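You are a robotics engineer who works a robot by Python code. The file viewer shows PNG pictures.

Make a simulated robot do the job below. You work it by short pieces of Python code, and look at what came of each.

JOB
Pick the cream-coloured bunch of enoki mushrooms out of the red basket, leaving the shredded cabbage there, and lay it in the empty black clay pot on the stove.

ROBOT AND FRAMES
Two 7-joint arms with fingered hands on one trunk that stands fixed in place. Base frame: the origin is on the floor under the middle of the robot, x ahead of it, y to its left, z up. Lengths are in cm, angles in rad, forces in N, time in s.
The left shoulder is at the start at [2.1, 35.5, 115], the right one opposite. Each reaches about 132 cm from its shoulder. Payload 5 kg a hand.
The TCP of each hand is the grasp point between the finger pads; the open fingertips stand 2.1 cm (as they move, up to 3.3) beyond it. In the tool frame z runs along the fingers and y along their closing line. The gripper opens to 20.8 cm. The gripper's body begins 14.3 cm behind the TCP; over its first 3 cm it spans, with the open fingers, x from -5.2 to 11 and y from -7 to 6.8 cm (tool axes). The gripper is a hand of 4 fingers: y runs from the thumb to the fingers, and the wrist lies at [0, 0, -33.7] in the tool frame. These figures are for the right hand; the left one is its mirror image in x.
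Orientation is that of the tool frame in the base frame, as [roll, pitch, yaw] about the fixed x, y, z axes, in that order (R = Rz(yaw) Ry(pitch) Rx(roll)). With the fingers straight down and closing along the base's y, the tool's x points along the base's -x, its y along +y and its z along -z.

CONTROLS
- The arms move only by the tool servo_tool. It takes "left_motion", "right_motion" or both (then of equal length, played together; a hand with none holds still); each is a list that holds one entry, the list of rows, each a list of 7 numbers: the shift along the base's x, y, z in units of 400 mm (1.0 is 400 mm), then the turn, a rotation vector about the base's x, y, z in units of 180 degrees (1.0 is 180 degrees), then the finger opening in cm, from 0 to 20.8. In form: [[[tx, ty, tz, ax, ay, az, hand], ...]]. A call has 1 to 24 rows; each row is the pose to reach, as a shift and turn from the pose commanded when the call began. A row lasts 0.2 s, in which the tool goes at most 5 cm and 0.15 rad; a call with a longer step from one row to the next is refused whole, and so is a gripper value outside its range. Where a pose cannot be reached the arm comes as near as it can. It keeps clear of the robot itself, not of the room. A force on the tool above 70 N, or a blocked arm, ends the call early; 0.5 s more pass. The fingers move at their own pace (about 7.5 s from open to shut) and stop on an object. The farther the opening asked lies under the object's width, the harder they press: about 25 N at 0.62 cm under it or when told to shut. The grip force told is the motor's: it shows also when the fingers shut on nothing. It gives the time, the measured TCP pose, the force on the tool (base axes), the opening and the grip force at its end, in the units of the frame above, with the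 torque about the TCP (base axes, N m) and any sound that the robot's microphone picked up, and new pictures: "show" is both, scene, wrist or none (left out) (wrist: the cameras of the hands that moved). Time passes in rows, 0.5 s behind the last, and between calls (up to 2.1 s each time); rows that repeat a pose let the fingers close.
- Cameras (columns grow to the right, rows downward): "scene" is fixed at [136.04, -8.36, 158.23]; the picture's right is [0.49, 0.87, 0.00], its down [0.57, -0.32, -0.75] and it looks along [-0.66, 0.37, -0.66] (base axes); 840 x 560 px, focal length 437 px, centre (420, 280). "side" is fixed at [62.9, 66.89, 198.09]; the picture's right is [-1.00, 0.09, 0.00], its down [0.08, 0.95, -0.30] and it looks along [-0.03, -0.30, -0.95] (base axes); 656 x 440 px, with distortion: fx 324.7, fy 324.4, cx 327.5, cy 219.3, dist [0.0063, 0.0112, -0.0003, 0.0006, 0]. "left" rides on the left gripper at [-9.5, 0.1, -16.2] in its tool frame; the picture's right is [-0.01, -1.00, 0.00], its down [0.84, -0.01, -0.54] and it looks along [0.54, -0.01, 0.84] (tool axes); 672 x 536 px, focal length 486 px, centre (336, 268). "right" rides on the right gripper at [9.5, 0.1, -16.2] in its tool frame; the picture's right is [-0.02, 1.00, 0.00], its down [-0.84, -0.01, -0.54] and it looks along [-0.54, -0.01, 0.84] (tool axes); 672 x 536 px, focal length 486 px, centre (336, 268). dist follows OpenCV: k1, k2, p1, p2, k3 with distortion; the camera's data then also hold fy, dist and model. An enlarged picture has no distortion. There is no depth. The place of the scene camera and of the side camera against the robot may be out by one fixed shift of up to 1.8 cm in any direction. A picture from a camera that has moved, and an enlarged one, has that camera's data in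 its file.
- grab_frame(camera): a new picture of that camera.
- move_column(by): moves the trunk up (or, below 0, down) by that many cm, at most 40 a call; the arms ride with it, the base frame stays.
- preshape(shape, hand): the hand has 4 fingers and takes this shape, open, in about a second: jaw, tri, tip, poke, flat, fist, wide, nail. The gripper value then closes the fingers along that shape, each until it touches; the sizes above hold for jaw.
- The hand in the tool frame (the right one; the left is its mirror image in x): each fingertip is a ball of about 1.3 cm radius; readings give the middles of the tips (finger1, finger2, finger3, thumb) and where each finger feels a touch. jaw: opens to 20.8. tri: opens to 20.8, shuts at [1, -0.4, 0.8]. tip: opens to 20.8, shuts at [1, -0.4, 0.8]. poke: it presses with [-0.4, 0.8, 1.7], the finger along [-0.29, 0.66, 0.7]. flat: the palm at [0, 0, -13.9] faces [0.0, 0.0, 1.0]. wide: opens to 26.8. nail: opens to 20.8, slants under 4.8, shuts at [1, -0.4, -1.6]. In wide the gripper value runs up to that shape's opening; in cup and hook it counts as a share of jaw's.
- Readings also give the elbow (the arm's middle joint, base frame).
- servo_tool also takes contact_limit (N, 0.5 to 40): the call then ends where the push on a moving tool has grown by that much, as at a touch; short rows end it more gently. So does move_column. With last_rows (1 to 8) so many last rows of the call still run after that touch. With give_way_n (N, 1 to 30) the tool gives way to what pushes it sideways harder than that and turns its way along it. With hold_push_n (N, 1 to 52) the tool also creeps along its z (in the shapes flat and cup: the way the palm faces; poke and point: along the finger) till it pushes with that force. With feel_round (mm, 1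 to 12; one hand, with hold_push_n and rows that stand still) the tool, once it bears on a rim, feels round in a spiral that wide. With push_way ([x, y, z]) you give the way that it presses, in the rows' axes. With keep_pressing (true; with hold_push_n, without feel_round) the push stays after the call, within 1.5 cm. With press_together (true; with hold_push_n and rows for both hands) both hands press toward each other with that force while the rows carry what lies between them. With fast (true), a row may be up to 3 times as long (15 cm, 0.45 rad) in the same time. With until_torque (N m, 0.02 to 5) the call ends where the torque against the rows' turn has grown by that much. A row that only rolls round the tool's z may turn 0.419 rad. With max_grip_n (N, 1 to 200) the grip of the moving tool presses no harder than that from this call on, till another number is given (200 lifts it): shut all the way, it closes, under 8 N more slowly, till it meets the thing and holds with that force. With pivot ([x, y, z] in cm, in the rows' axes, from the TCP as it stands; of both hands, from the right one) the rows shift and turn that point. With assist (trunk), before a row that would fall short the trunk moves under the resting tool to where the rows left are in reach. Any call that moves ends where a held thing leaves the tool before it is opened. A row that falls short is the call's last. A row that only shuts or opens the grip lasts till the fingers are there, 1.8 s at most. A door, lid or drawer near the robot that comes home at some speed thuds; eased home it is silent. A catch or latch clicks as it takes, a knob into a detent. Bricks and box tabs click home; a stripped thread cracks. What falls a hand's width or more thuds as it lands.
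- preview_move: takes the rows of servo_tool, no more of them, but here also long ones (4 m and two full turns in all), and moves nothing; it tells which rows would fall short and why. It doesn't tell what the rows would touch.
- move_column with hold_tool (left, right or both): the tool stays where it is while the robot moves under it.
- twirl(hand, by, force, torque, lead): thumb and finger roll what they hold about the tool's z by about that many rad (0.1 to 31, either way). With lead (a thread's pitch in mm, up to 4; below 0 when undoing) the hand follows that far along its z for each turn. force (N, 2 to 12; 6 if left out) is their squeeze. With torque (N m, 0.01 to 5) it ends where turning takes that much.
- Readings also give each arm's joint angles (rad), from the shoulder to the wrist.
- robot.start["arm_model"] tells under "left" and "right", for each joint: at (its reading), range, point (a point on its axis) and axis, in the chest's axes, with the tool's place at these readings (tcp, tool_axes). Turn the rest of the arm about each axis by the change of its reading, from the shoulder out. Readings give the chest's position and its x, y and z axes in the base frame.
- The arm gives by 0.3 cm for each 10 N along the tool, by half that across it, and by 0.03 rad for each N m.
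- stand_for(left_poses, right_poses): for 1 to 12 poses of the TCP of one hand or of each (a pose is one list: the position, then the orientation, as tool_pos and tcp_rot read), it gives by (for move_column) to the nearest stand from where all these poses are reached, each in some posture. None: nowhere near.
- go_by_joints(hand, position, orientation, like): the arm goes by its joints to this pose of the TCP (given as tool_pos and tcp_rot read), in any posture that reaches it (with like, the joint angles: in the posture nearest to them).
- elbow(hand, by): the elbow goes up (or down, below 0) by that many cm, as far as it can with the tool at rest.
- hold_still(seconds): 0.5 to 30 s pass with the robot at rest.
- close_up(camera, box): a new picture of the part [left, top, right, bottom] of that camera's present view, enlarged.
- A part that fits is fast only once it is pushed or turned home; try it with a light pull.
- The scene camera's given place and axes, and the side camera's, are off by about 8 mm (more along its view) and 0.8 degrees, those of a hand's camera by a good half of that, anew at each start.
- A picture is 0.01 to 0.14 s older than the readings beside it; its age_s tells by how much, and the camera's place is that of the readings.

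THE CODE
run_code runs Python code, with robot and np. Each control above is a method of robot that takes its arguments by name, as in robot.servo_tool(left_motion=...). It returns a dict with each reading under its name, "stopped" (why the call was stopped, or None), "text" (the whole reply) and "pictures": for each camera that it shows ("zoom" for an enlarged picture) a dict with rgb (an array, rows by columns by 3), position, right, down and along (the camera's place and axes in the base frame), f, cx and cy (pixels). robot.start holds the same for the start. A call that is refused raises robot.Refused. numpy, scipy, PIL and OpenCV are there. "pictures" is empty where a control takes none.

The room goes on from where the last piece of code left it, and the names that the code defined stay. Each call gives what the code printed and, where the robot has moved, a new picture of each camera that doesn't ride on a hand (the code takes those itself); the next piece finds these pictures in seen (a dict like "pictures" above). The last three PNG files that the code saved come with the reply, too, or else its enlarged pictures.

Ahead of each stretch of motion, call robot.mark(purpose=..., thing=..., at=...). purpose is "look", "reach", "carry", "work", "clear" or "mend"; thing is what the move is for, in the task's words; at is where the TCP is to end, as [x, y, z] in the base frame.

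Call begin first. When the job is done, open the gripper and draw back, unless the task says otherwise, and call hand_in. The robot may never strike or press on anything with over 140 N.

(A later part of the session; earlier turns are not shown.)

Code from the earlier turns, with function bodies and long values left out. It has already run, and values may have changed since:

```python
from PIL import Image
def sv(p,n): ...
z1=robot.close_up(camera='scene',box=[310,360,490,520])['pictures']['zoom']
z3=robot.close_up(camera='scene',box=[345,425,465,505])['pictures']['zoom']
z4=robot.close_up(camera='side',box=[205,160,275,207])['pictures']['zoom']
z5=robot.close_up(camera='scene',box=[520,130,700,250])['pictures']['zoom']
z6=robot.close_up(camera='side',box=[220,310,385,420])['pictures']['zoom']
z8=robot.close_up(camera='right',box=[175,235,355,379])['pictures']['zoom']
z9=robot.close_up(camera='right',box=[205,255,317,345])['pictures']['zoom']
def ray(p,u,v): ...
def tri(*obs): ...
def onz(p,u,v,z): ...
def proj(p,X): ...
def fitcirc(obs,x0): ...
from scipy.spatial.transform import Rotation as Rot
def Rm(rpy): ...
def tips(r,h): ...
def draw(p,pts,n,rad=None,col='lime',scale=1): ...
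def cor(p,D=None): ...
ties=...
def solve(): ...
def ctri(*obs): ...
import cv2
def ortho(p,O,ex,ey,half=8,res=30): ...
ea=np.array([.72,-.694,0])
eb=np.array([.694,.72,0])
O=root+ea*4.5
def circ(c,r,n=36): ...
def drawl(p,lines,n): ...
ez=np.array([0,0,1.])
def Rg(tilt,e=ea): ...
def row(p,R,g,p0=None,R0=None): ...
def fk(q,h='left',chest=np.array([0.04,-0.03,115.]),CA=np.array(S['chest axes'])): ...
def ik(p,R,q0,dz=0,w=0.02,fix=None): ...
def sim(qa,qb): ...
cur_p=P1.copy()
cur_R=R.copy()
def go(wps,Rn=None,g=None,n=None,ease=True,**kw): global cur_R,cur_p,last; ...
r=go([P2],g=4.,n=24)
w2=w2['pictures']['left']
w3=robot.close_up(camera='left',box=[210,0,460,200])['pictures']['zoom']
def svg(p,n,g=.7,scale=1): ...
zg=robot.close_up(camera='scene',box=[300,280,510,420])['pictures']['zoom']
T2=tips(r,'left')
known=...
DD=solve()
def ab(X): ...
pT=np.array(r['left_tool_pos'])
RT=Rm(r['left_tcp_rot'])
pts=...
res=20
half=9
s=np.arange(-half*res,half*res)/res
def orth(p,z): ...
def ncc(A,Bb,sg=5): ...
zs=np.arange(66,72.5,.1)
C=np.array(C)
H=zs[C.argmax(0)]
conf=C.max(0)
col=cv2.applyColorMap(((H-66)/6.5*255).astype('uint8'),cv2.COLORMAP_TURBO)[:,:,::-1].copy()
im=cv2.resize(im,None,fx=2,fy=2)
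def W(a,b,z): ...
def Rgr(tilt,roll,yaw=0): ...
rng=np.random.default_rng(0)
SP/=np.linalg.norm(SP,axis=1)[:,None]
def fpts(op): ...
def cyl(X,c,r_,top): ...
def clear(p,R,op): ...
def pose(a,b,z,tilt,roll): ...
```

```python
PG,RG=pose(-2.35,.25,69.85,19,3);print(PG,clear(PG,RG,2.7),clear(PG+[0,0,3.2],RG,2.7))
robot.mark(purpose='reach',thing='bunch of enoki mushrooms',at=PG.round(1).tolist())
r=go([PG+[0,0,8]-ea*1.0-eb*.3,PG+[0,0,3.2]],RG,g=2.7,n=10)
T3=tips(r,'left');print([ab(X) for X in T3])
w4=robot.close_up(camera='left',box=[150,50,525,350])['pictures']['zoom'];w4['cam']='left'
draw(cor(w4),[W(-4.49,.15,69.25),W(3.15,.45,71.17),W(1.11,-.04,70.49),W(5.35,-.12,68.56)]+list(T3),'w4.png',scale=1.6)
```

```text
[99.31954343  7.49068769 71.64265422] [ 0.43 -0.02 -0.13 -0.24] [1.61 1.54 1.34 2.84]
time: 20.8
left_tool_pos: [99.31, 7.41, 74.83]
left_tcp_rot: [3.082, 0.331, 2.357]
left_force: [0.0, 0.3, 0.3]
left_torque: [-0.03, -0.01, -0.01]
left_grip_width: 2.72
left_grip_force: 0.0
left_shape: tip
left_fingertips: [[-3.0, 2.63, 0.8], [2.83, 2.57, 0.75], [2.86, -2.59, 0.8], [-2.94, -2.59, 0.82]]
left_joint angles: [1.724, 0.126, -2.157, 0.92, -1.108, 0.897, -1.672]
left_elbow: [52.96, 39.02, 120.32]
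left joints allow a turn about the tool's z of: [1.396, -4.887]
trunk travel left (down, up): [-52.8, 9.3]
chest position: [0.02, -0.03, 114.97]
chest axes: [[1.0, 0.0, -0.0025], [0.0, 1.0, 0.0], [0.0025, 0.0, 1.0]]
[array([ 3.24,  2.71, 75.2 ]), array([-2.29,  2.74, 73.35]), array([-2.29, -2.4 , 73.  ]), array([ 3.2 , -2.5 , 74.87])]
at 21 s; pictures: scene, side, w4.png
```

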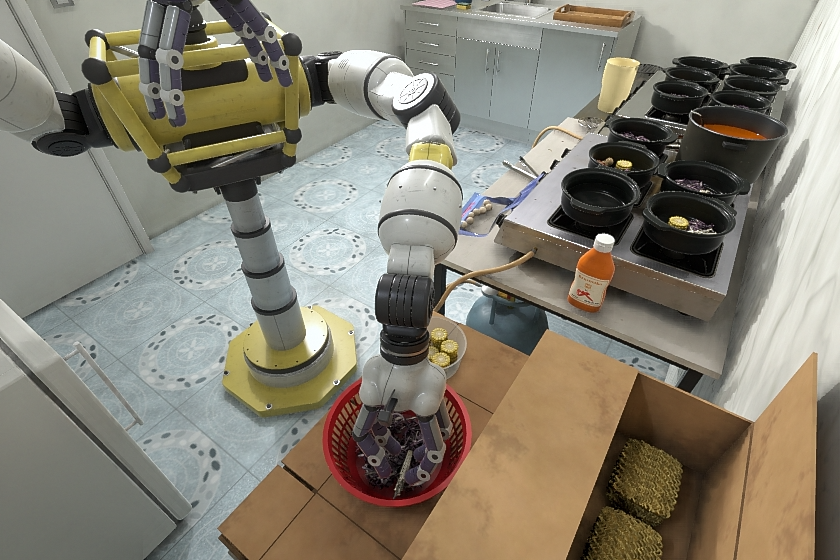

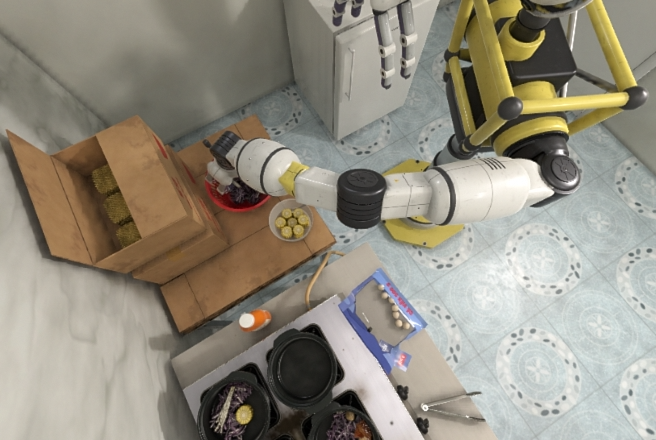

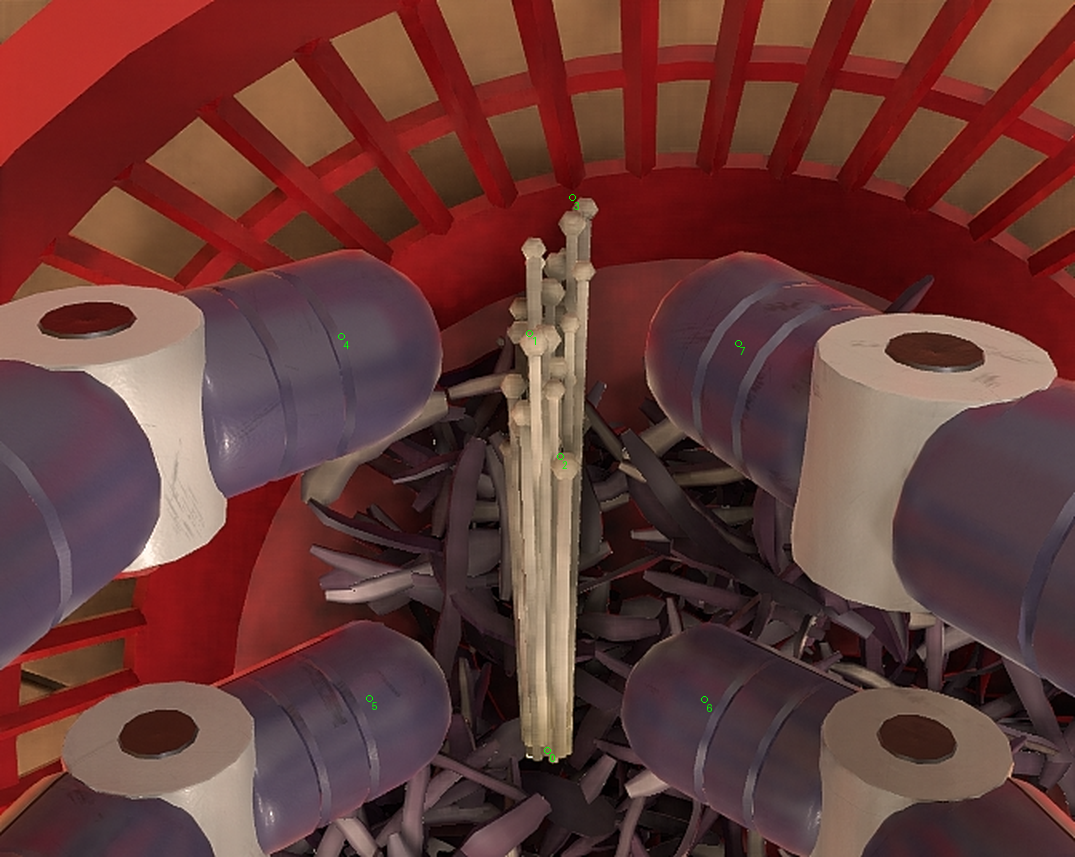

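```python
r=go([cur_p+[0,0,-3.4]-ea*.1],g=2.7,n=7,contact_limit=3)
T3=tips(r,'left');print([ab(X) for X in T3])
w5=robot.close_up(camera='left',box=[150,50,525,350])['pictures']['zoom'];w5['cam']='left';svg(w5,'w5.png',scale=1.4)
zh=robot.close_up(camera='right',box=[190,255,330,367])['pictures']['zoom'];zh['cam']='right';svg(zh,'zh.png')
zg=robot.close_up(camera='scene',box=[345,425,465,505])['pictures']['zoom'];zg['cam']='scene';svg(zg,'zg.png')
```

```text
time: 22.7
left_tool_pos: [99.21, 7.43, 72.35]
left_tcp_rot: [3.084, 0.33, 2.356]
left_force: [0.7, -0.1, 0.5]
left_torque: [-0.01, 0.0, -0.03]
left_grip_width: 2.72
left_grip_force: 0.1
left_shape: tip
left_fingertips: [[-3.0, 2.63, 0.8], [2.83, 2.57, 0.75], [2.86, -2.59, 0.8], [-3.02, -2.57, 0.86]]
left_joint angles: [1.695, 0.122, -2.159, 0.909, -1.124, 0.876, -1.672]
left_elbow: [52.83, 38.51, 118.94]
left joints allow a turn about the tool's z of: [1.396, -4.887]
trunk travel left (down, up): [-52.8, 9.3]
chest position: [0.04, -0.04, 114.97]
chest axes: [[1.0, 0.0, -0.0026], [0.0, 1.0, 0.0], [0.0026, -0.0001, 1.0]]
stopped in row 7 (left hand): the force on the tool changed by as much as was asked; the commanded pose now lies on the row's line, as far along as the tool got
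[array([ 3.16,  2.65, 72.71]), array([-2.37,  2.69, 70.86]), array([-2.38, -2.46, 70.53]), array([ 3.2 , -2.54, 72.38])]
at 23 s; pictures: scene, side, w5.png, zh.png, zg.png
```

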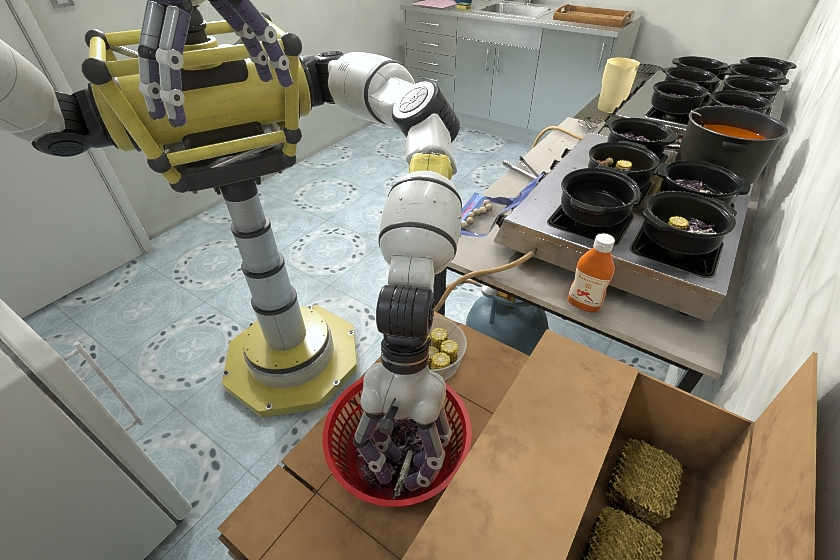

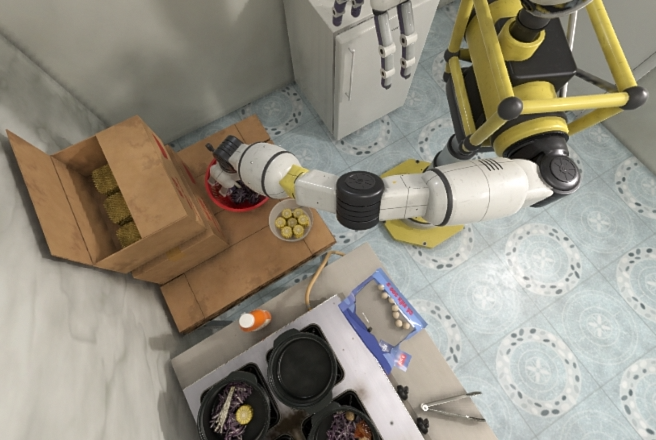

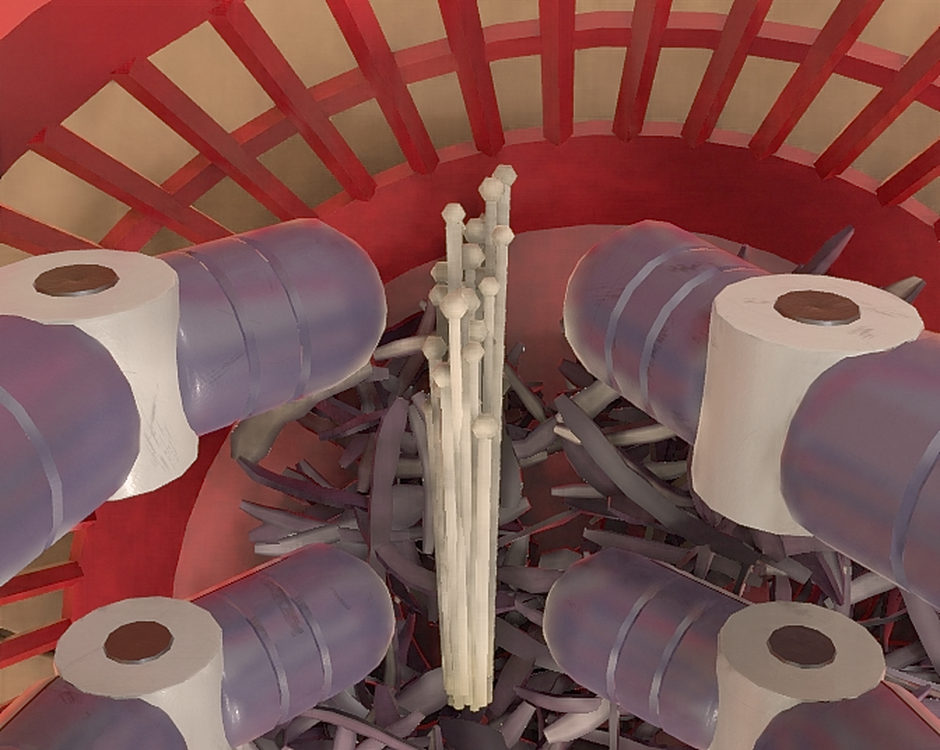

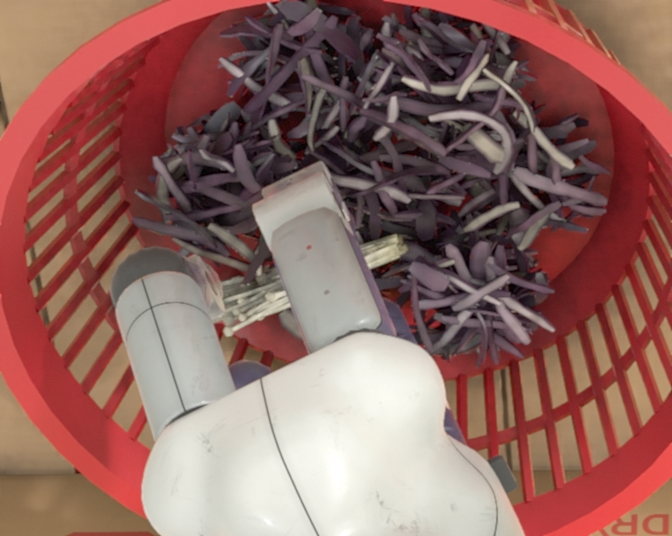

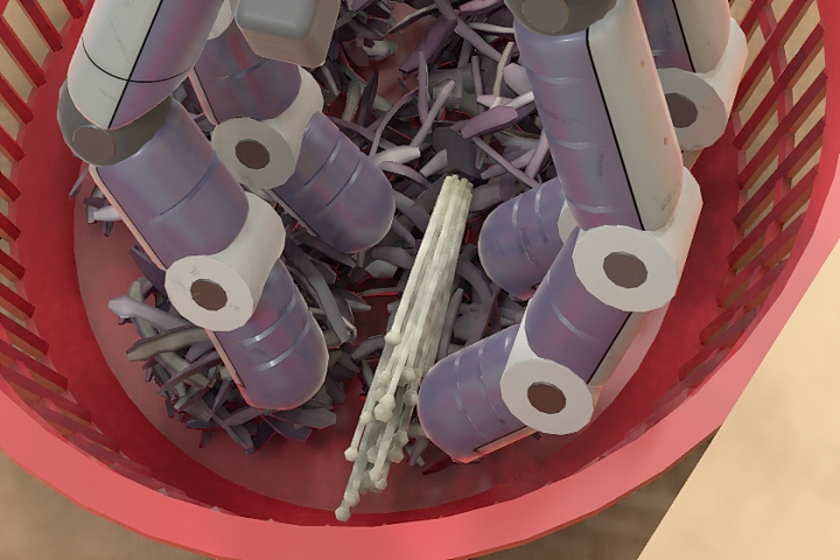

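```python
PG,RG=pose(-2.3,.32,69.7,22,1.5);print(PG,clear(PG,RG,2.0))
r=go([PG],RG,g=2.0,n=6,contact_limit=5)
T3=tips(r,'left');print([ab(X) for X in T3])
def looks():
    global w5,zh,zg
    w5=robot.close_up(camera='left',box=[150,50,525,350])['pictures']['zoom'];w5['cam']='left';svg(w5,'w5.png',scale=1.4)
    zh=robot.close_up(camera='right',box=[190,255,330,367])['pictures']['zoom'];zh['cam']='right';svg(zh,'zh.png')
    zg=robot.close_up(camera='scene',box=[345,425,465,505])['pictures']['zoom'];zg['cam']='scene';svg(zg,'zg.png')
looks()
```

```text
[99.36436973  7.60535653 71.62016637] [ 0.62 -0.02 -0.04  0.04]
time: 24.5
left_tool_pos: [99.48, 7.57, 72.29]
left_tcp_rot: [3.112, 0.368, 2.368]
left_force: [0.1, -0.1, 2.5]
left_torque: [0.08, 0.07, 0.01]
left_grip_width: 1.93
left_grip_force: 0.0
left_shape: tip
left_fingertips: [[-2.86, 2.19, 0.79], [2.86, 2.31, 0.9], [2.92, -2.38, 0.92], [-3.0, -2.27, 0.76]]
left_touch: [-, -, [3.73, -2.07, 2.37], -]
left_joint angles: [1.684, 0.154, -2.138, 0.93, -1.119, 0.841, -1.682]
left_elbow: [52.99, 40.32, 118.77]
left joints allow a turn about the tool's z of: [1.222, -4.887]
trunk travel left (down, up): [-52.8, 9.3]
chest position: [0.02, -0.02, 114.97]
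chest axes: [[1.0, 0.0, -0.0025], [0.0, 1.0, 0.0], [0.0025, 0.0, 1.0]]
stopped in row 6 (left hand): the force on the tool changed by as much as was asked; the commanded pose now lies on the row's line, as far along as the tool got
[array([ 3.1 ,  2.52, 72.64]), array([-2.19,  2.68, 70.49]), array([-2.22, -2.01, 70.32]), array([ 3.24, -1.94, 72.6 ])]
at 25 s; pictures: scene, side, w5.png, zh.png, zg.png
```

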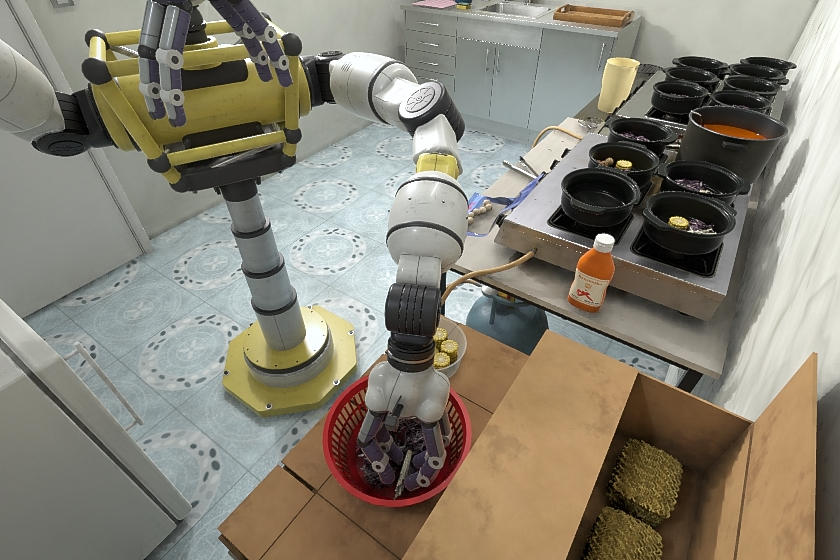

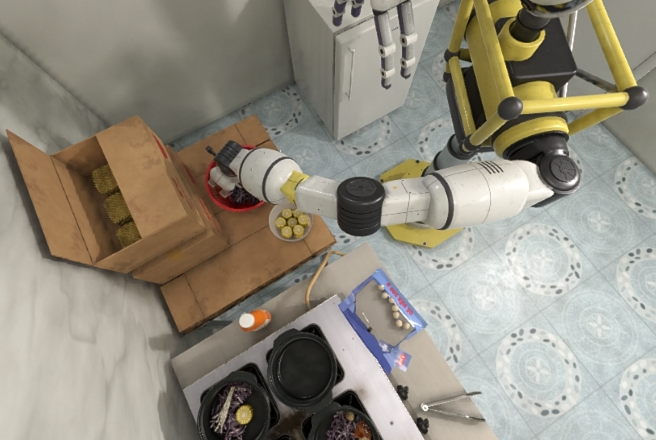

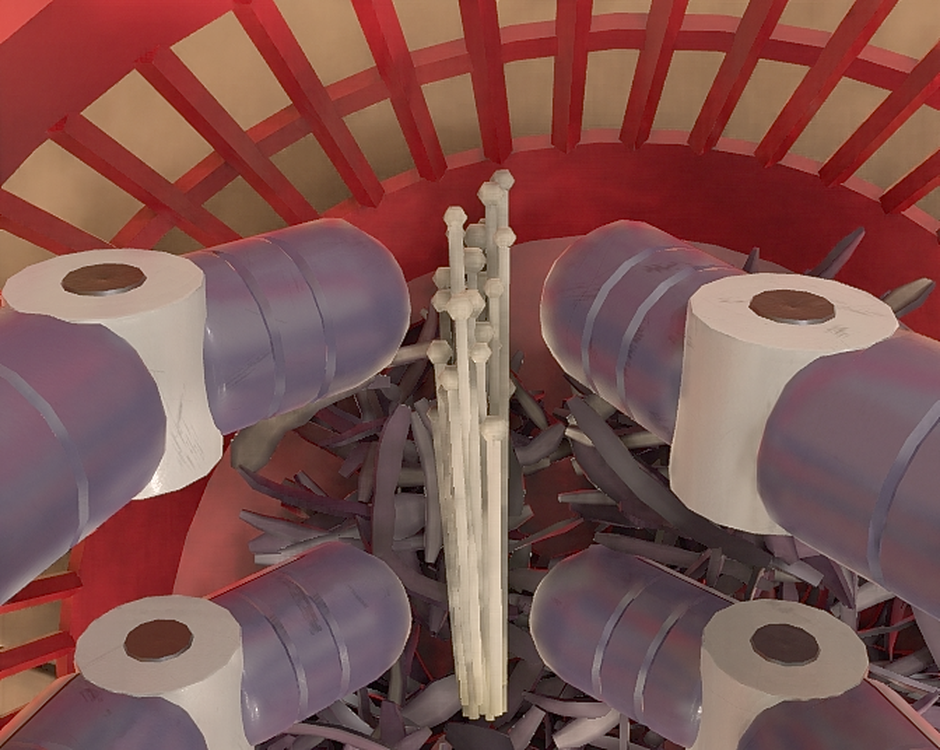

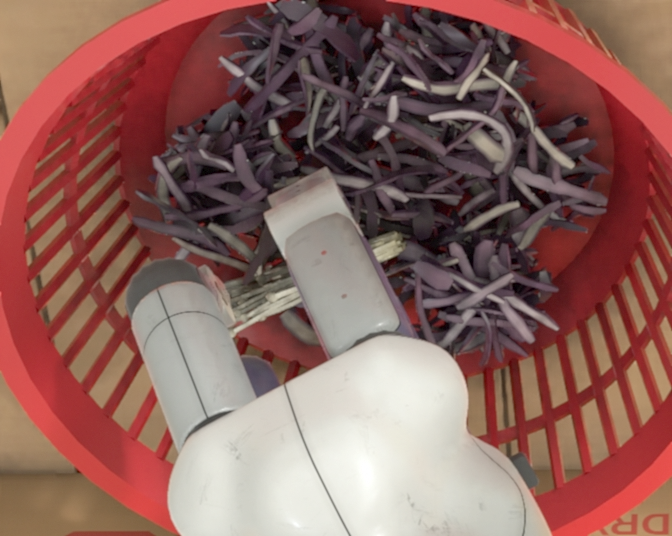

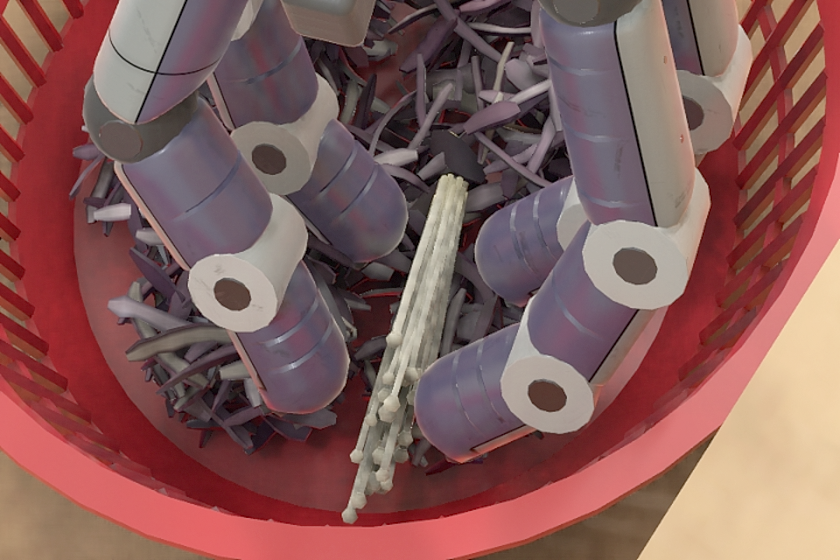

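```python
PG,RG=pose(-1.15,.3,70.42,25,2.5);print(PG,clear(PG,RG,2.0))
r=go([PG],RG,g=2.0,n=4,contact_limit=5)
T3=tips(r,'left');print([ab(X) for X in T3])
looks()
```

```text
[100.07689298   6.83695351  72.45932713] [ 0.51  1.11 -0.58  1.15]
time: 26.2
left_tool_pos: [99.9, 6.85, 72.23]
left_tcp_rot: [3.09, 0.444, 2.35]
left_force: [-0.7, -0.1, -0.1]
left_torque: [0.12, -0.03, 0.07]
left_grip_width: 1.99
left_grip_force: 0.0
left_shape: tip
left_fingertips: [[-2.86, 2.19, 0.79], [2.86, 2.31, 0.9], [2.91, -2.24, 0.88], [-3.0, -2.27, 0.76]]
left_touch: [-, [3.72, 1.98, 2.4], -, -]
left_joint angles: [1.693, 0.183, -2.15, 1.002, -1.162, 0.735, -1.641]
left_elbow: [52.49, 41.62, 118.97]
left joints allow a turn about the tool's z of: [1.396, -4.887]
trunk travel left (down, up): [-52.8, 9.3]
chest position: [0.04, -0.04, 114.97]
chest axes: [[1.0, -0.0001, -0.0027], [0.0001, 1.0, 0.0001], [0.0027, -0.0001, 1.0]]
[array([ 3.89,  2.25, 72.85]), array([-1.23,  2.51, 70.3 ]), array([-1.29, -2.04, 70.08]), array([ 3.99, -2.21, 72.73])]
at 26 s; pictures: scene, side, w5.png, zh.png, zg.png
```

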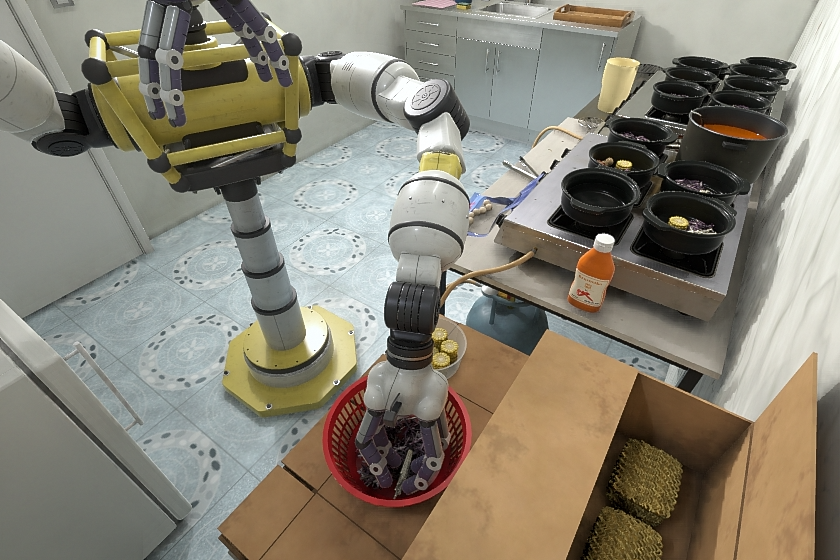

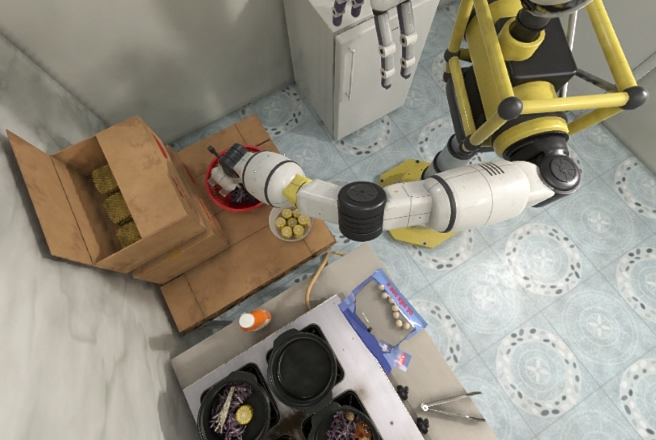

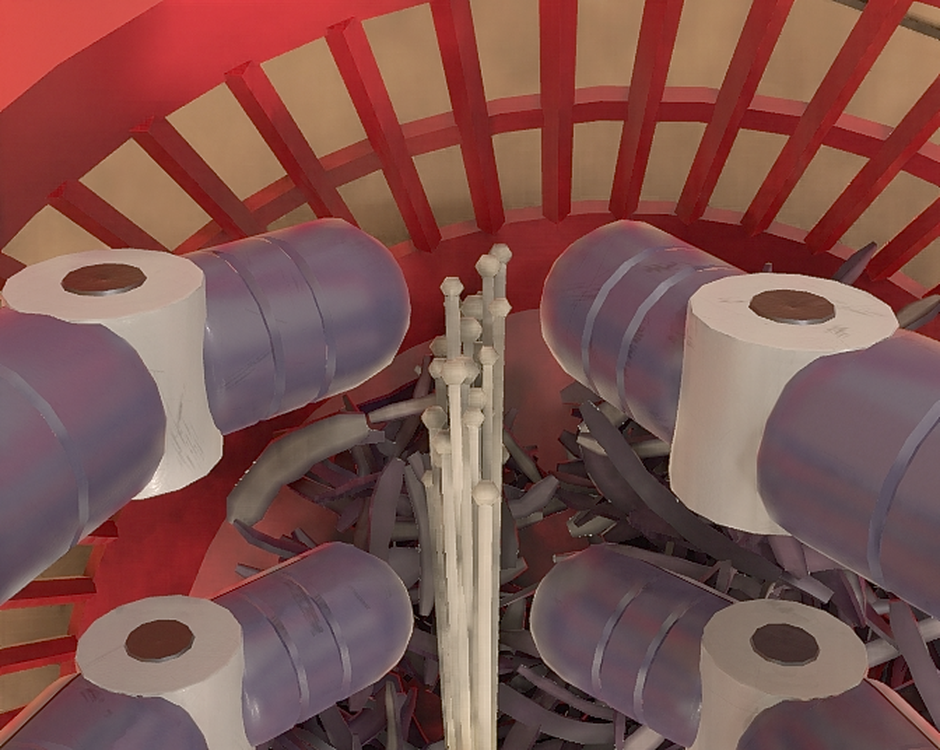

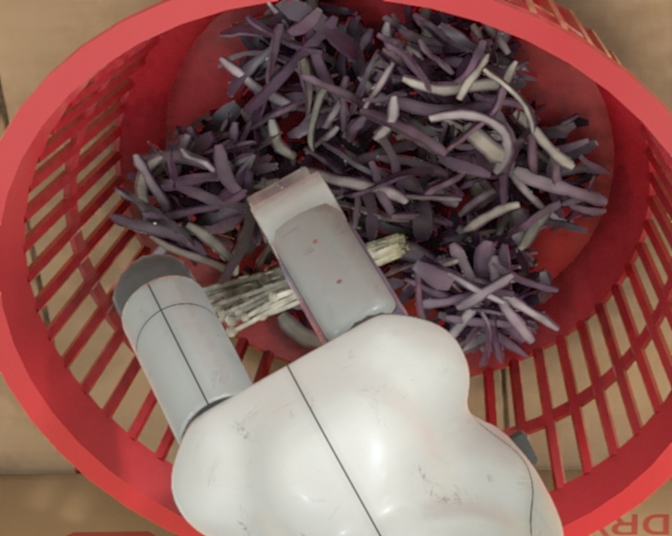

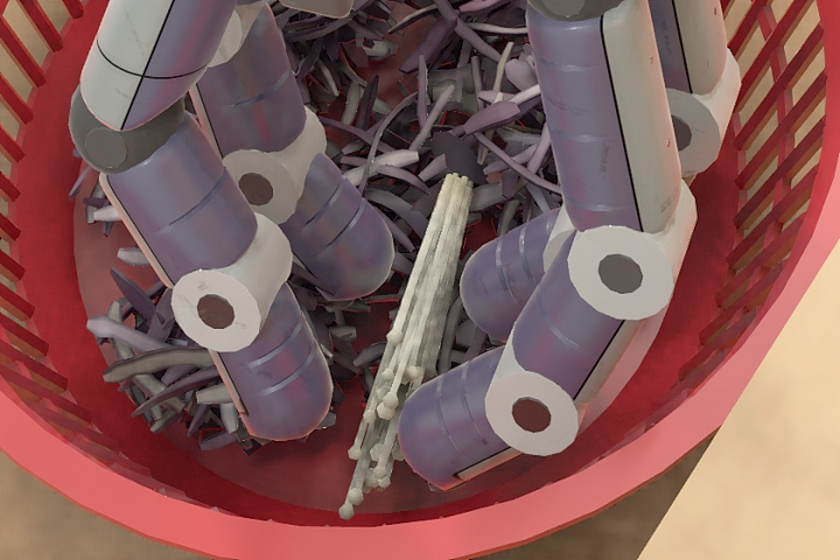

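```python
r=go([cur_p],g=0,n=2,max_grip_n=8)
T3=tips(r,'left');print([ab(X) for X in T3])
looks()
```

```text
time: 28.3
left_tool_pos: [100.03, 6.91, 72.33]
left_tcp_rot: [3.092, 0.448, 2.35]
left_force: [0.2, -0.4, -0.9]
left_mean force: [0.0, -0.12, 0.46]
left_torque: [0.04, -0.02, 0.02]
left_grip_width: 0.49
left_grip_force: 2.6
left_shape: tip
left_fingertips: [[-2.92, 1.15, 0.73], [2.9, 1.83, 0.79], [2.92, -2.01, 0.92], [-2.98, -1.19, 0.77]]
left_touch: [-, [2.95, 0.65, 0.92], [3.03, -0.88, 0.9], -]
left_joint angles: [1.695, 0.187, -2.149, 1.005, -1.164, 0.733, -1.641]
left_elbow: [52.65, 41.38, 118.88]
left joints allow a turn about the tool's z of: [1.396, -4.887]
trunk travel left (down, up): [-52.8, 9.3]
chest position: [0.03, -0.02, 114.97]
chest axes: [[1.0, 0.0, -0.0026], [0.0, 1.0, -0.0001], [0.0026, 0.0001, 1.0]]
[array([ 3.96,  1.34, 72.99]), array([-1.25,  2.15, 70.44]), array([-1.22, -1.68, 70.15]), array([ 4.03, -0.99, 72.87])]
at 28 s; pictures: scene, side, w5.png, zh.png, zg.png
```

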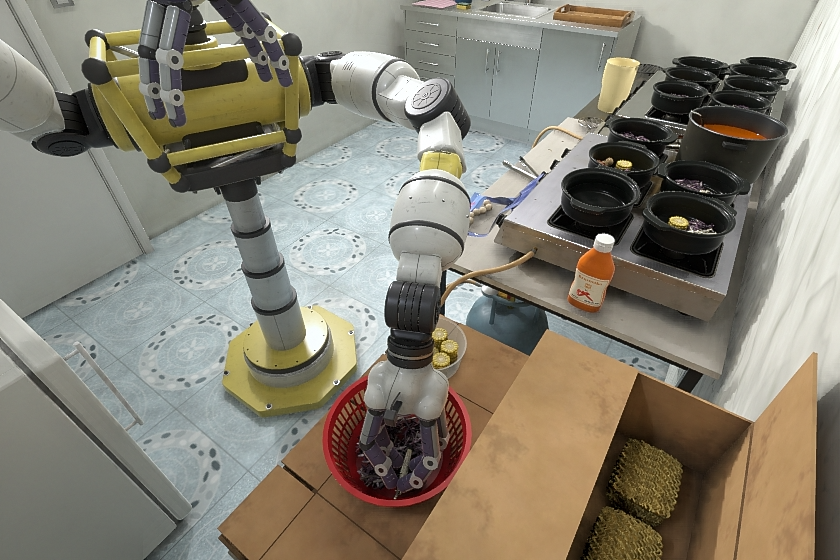

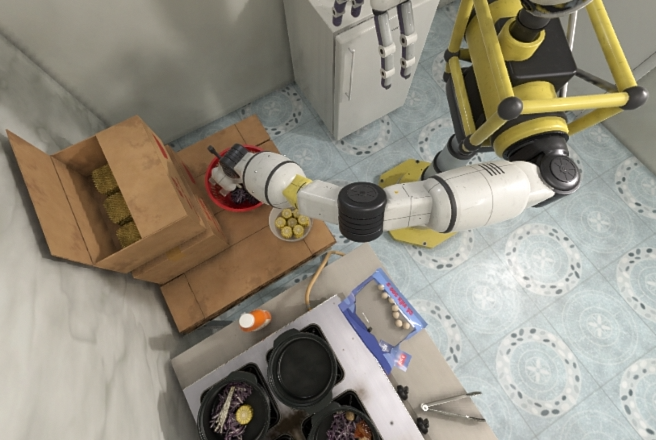

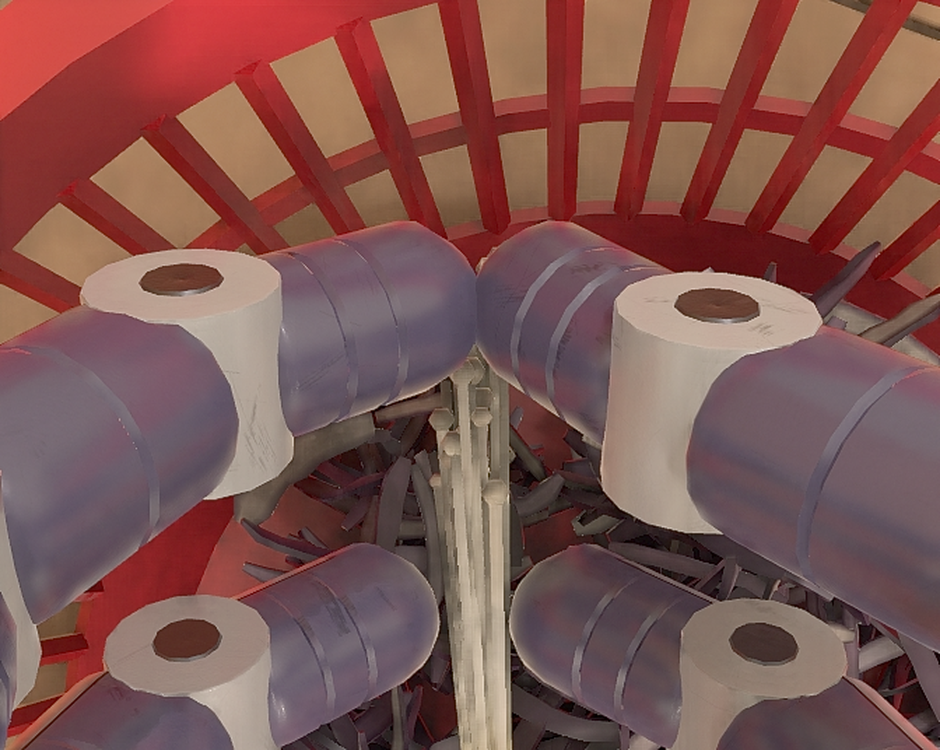

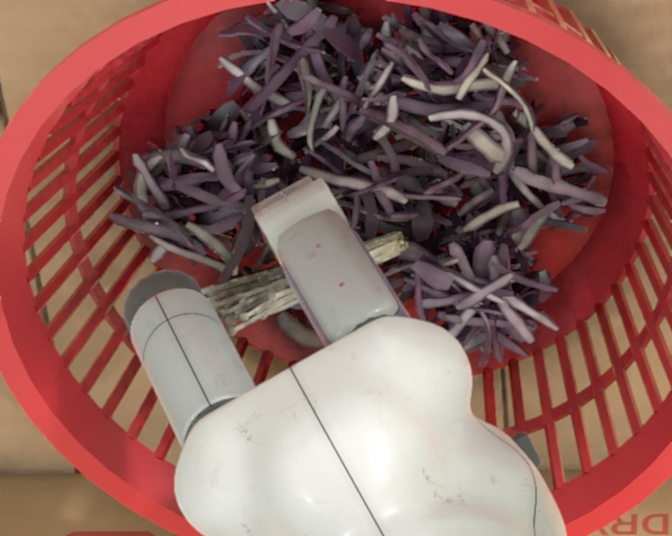

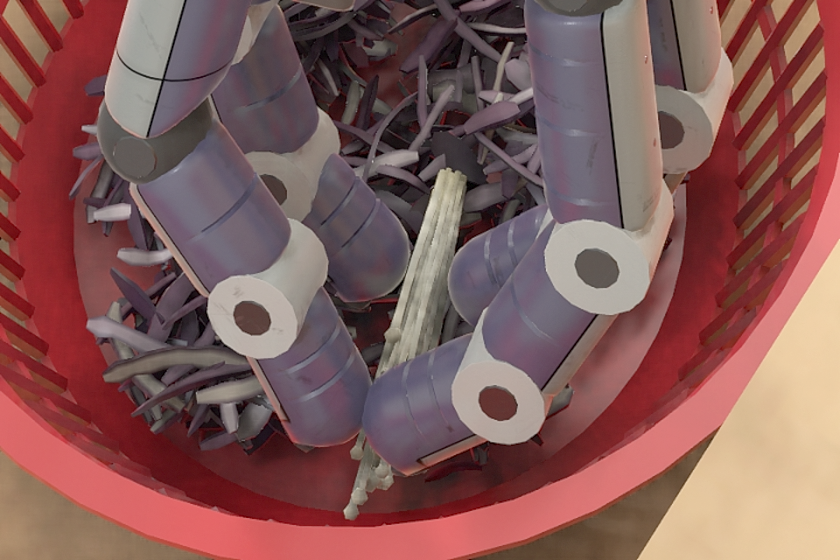

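```python
robot.mark(purpose='carry',thing='bunch of enoki mushrooms',at=[72.3,79.4,97.5])
r=go([cur_p+[0,0,5]-ea*.4],g=0,n=7)
T3=tips(r,'left');print([ab(X) for X in T3])
looks()
```

```text
time: 30.0
left_tool_pos: [99.59, 7.18, 77.3]
left_tcp_rot: [3.092, 0.448, 2.35]
left_force: [-0.2, 0.0, 0.3]
left_torque: [0.02, 0.0, 0.0]
left_grip_width: 0.49
left_grip_force: 3.0
left_shape: tip
left_fingertips: [[-2.98, 1.12, 0.69], [2.9, 1.83, 0.79], [2.92, -2.01, 0.92], [-2.98, -1.19, 0.77]]
left_touch: [-, [2.92, 0.62, 0.88], [3.04, -0.93, 0.87], -]
left_joint angles: [1.754, 0.209, -2.131, 1.051, -1.162, 0.777, -1.62]
left_elbow: [51.95, 43.13, 121.88]
left joints allow a turn about the tool's z of: [1.396, -4.887]
trunk travel left (down, up): [-52.8, 9.3]
chest position: [0.03, -0.02, 114.97]
chest axes: [[1.0, 0.0, -0.0026], [0.0, 1.0, 0.0], [0.0026, 0.0, 1.0]]
[array([ 3.5 ,  1.2 , 78.02]), array([-1.76,  2.04, 75.41]), array([-1.73, -1.79, 75.12]), array([ 3.52, -1.1 , 77.84])]
at 30 s; pictures: scene, side, w5.png, zh.png, zg.png
```

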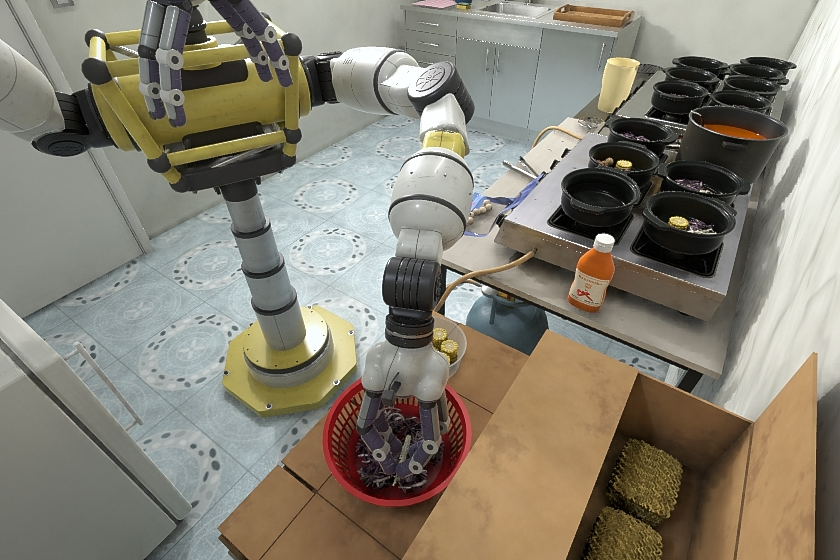

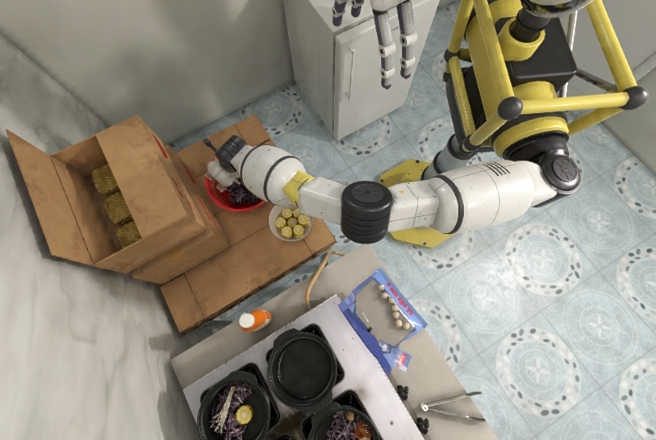

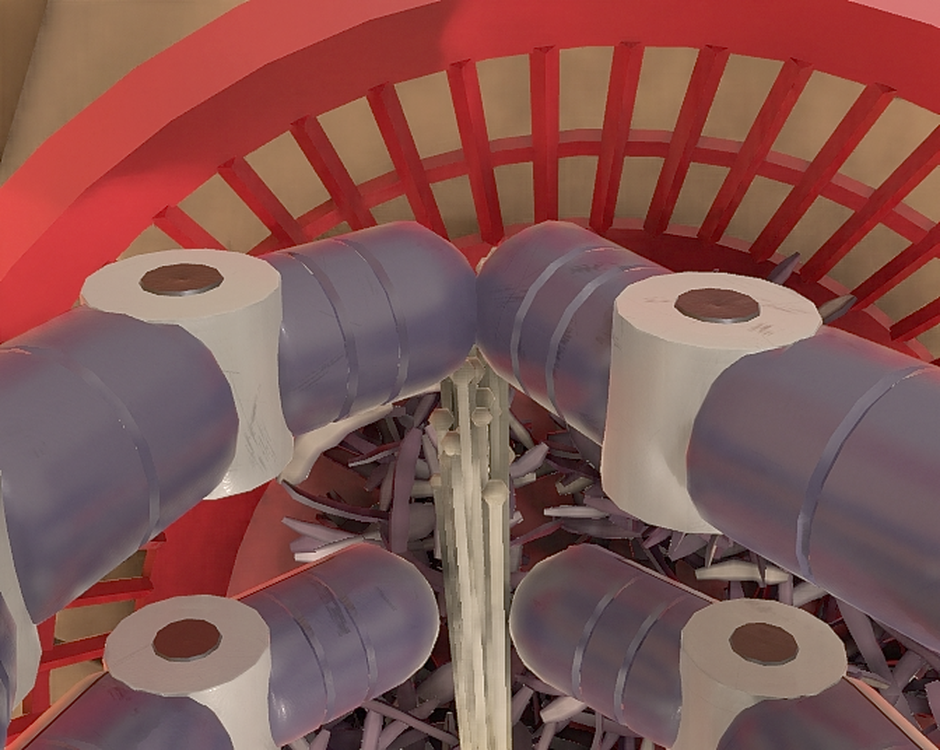

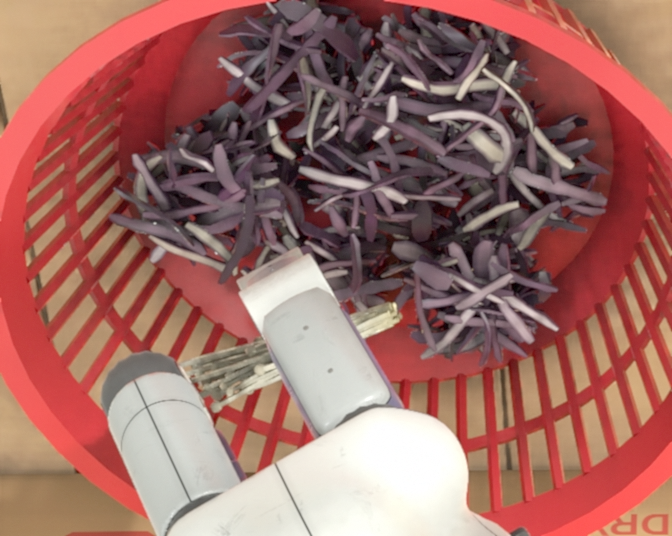

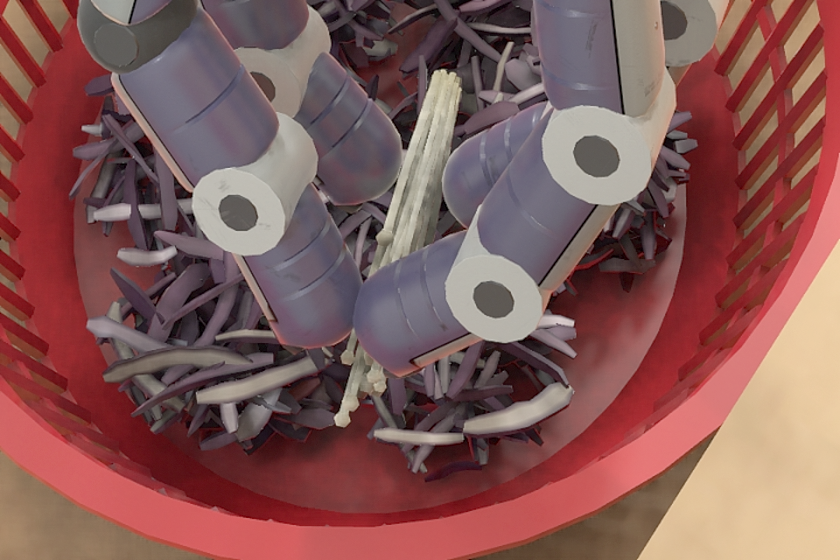

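```python
print('outer',fitcirc([(cor(z5),[(193,255),(330,176),(560,295),(450,374),(240,194),(520,229),(530,346),(215,305)]),(cor(z6),[(189,245),(335,91),(466,235),(310,398),(420,125),(222,345),(207,175)])],[71,79,99,10]))
print('inner',fitcirc([(cor(z5),[(217,272),(350,203),(531,295),(260,218),(470,232)]),(cor(z6),[(212,245),(335,113),(447,235),(320,378),(410,145),(240,335),(245,160),(415,330)])],[71,79,99,8]))
from scipy.interpolate import CubicSpline
def spline(pts,n=60):
    P=np.array([cur_p]+pts,float);L=np.r_[0,np.cumsum(np.linalg.norm(np.diff(P,axis=0),axis=1))]
    return list(CubicSpline(L,P,bc_type='natural')(np.linspace(0,L[-1],n))[1:])
PC=np.array([71.15,79.35,0]);gp=cur_R@np.array([2.9,-.1,.85])
PA=PC+ea*0.0+[0,0,106]-gp;print(PA)
path=spline([[96,10.5,90],[88,24,107],[77,52,113],list(PA)]);print(np.array(path)[::6].round(1))
go(path,g=0,n=24,preview=True)
q=np.array(r['left_joint angles'])
for p in path[::8]+[path[-1]]:
    q,e,el=ik(p,cur_R,q);print(p.round(),q.round(2),el.round())
```

```text
outer (array([71.09, 79.53, 99.68,  9.91]), array([-0.42,  0.69, -0.16,  0.95, -0.12,  0.61,  0.14,  0.37, -0.36, -0.03, -0.4 , -0.41, -0.02, -0.5 , -0.34]))
inner (array([71.11, 79.63, 99.18,  8.23]), array([ 0.07,  0.05,  0.14, -0.47,  0.29, -0.2 ,  0.25, -0.01,  0.05,  0.26, -0.07, -0.2 , -0.17]))
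[ 72.79261142  77.78454224 107.99841681]
[[ 99.4   7.4  79. ]
 [ 96.7   9.7  87.9]
 [ 93.7  13.6  96.1]
 [ 90.4  19.3 103.2]
 [ 86.8  26.5 108.5]
 [ 83.   34.8 111.7]
 [ 79.5  43.8 113.1]
 [ 76.7  53.1 112.9]
 [ 74.8  62.4 111.6]
 [ 73.5  71.6 109.6]]
every row is in reach
left fingertips at the last pose, as now bent (base frame): [[75.5, 76.6, 108.5], [72.3, 80.7, 105.9], [69.7, 78.0, 105.7], [74.0, 74.8, 108.4]]
[99.  7. 79.] [ 1.77  0.21 -2.12  1.06 -1.15  0.8  -1.62] [ 52.  43. 123.]
[96. 11. 91.] [ 1.94  0.33 -2.11  1.23 -1.13  0.89 -1.58] [ 49.  49. 131.]
[ 92.  17. 101.] [ 2.09  0.47 -2.09  1.37 -1.1   0.99 -1.59] [ 44.  56. 137.]
[ 87.  27. 108.] [ 2.21  0.64 -2.08  1.48 -1.08  1.09 -1.64] [ 37.  63. 139.]
[ 82.  38. 112.] [ 2.31  0.83 -2.09  1.56 -1.08  1.2  -1.74] [ 30.  71. 138.]
[ 78.  50. 113.] [ 2.37  1.02 -2.11  1.58 -1.1   1.3  -1.87] [ 24.  77. 135.]
[ 75.  62. 112.] [ 2.4   1.17 -2.13  1.52 -1.12  1.39 -2.05] [ 19.  81. 130.]
[ 73.  75. 109.] [ 2.39  1.26 -2.15  1.37 -1.14  1.45 -2.27] [ 16.  83. 127.]
[ 73.  78. 108.] [ 2.38  1.27 -2.15  1.32 -1.14  1.47 -2.32] [ 16.  83. 127.]
at 30 s; pictures: scene, side
```

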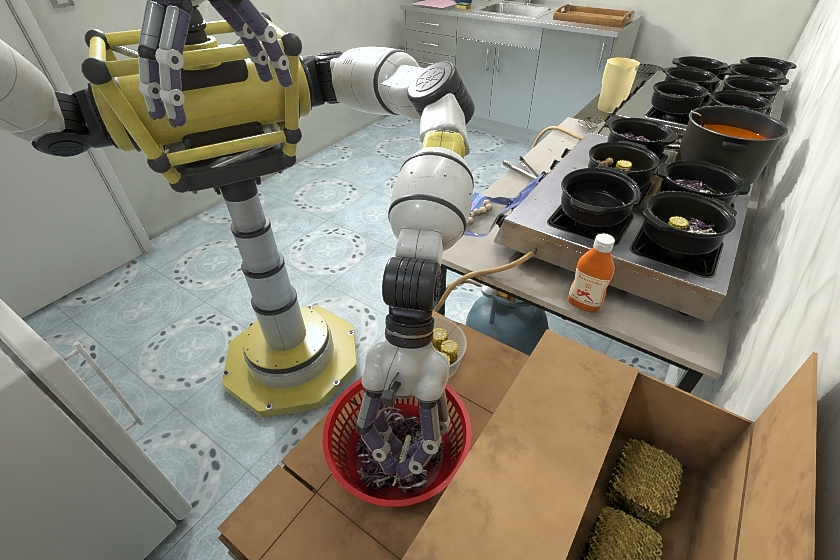

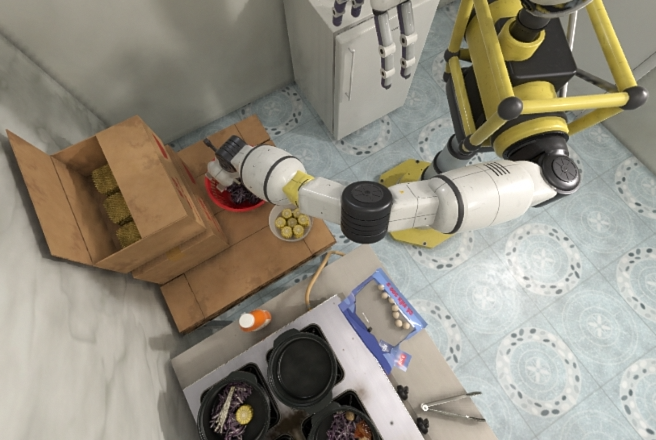

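```python
def go(wps,Rn=None,g=None,n=None,**kw):
    global cur_p,cur_R,last
    Rn=cur_R if Rn is None else Rn
    Wp=np.array([cur_p]+[np.array(w,float) for w in wps]);L=np.r_[0,np.cumsum(np.linalg.norm(np.diff(Wp,axis=0),axis=1))]
    rv=Rot.from_matrix(Rn@cur_R.T).as_rotvec();rows=[]
    wt=np.array([min(1,.28*min(i+1,n-i)) for i in range(n)]);ss=np.cumsum(wt)/wt.sum()
    for s_ in ss:
        p=np.array([np.interp(s_*L[-1],L,Wp[:,k]) for k in range(3)]) if L[-1]>0 else Wp[-1]
        rows.append(row(p,Rot.from_rotvec(rv*s_).as_matrix()@cur_R,g))
    if kw.pop('preview',False): print(robot.preview_move(left_motion=[rows])['text']);return
    last=robot.servo_tool(left_motion=[rows],**kw)
    if last['stopped']: cur_p=np.array(last['left_tool_pos']);cur_R=Rm(last['left_tcp_rot'])
    else: cur_p=Wp[-1].copy();cur_R=Rn.copy()
    print('\n'.join(l for l in last['text'].split('\n') if not l.startswith('right_')));return last
RP=Rgr(22,0);PA=PC+ea*0.0+[0,0,104.5]-RP@np.array([2.9,-.1,.85])
path=spline([[96,10.5,90],[88,24,105],[77,53,111],list(PA)])
r=go(path,RP,g=0,n=24)
def lookp():
    global w6,zp,zq
    w6=robot.grab_frame(camera='left')['pictures']['left'];w6['cam']='left';svg(w6,'w6.png',g=.55,scale=1.6)
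    zp=robot.close_up(camera='scene',box=[520,130,700,250])['pictures']['zoom'];zp['cam']='scene';svg(zp,'zp.png')
    zq=robot.close_up(camera='side',box=[220,310,385,420])['pictures']['zoom'];zq['cam']='side';svg(zq,'zq.png')
lookp()
```

```text
time: 35.3
left_tool_pos: [72.76, 77.88, 106.11]
left_tcp_rot: [-3.138, 0.4, 2.372]
left_force: [0.6, 0.3, 0.1]
left_torque: [0.03, 0.01, 0.03]
left_grip_width: 0.49
left_grip_force: 3.1
left_shape: tip
left_fingertips: [[-2.98, 1.12, 0.69], [2.9, 1.83, 0.79], [2.92, -2.01, 0.92], [-2.98, -1.19, 0.77]]
left_touch: [-, [2.93, 0.7, 0.83], [2.99, -0.82, 0.91], -]
left_joint angles: [2.29, 1.246, -2.087, 1.272, -1.134, 1.508, -2.33]
left_elbow: [17.87, 82.81, 126.22]
left joints allow a turn about the tool's z of: [0.698, -5.411]
trunk travel left (down, up): [-52.8, 9.3]
chest position: [-0.04, 0.08, 115.0]
chest axes: [[1.0, 0.0, -0.0026], [0.0, 1.0, 0.0], [0.0026, 0.0, 1.0]]
at 35 s; pictures: scene, side, w6.png, zp.png, zq.png
```

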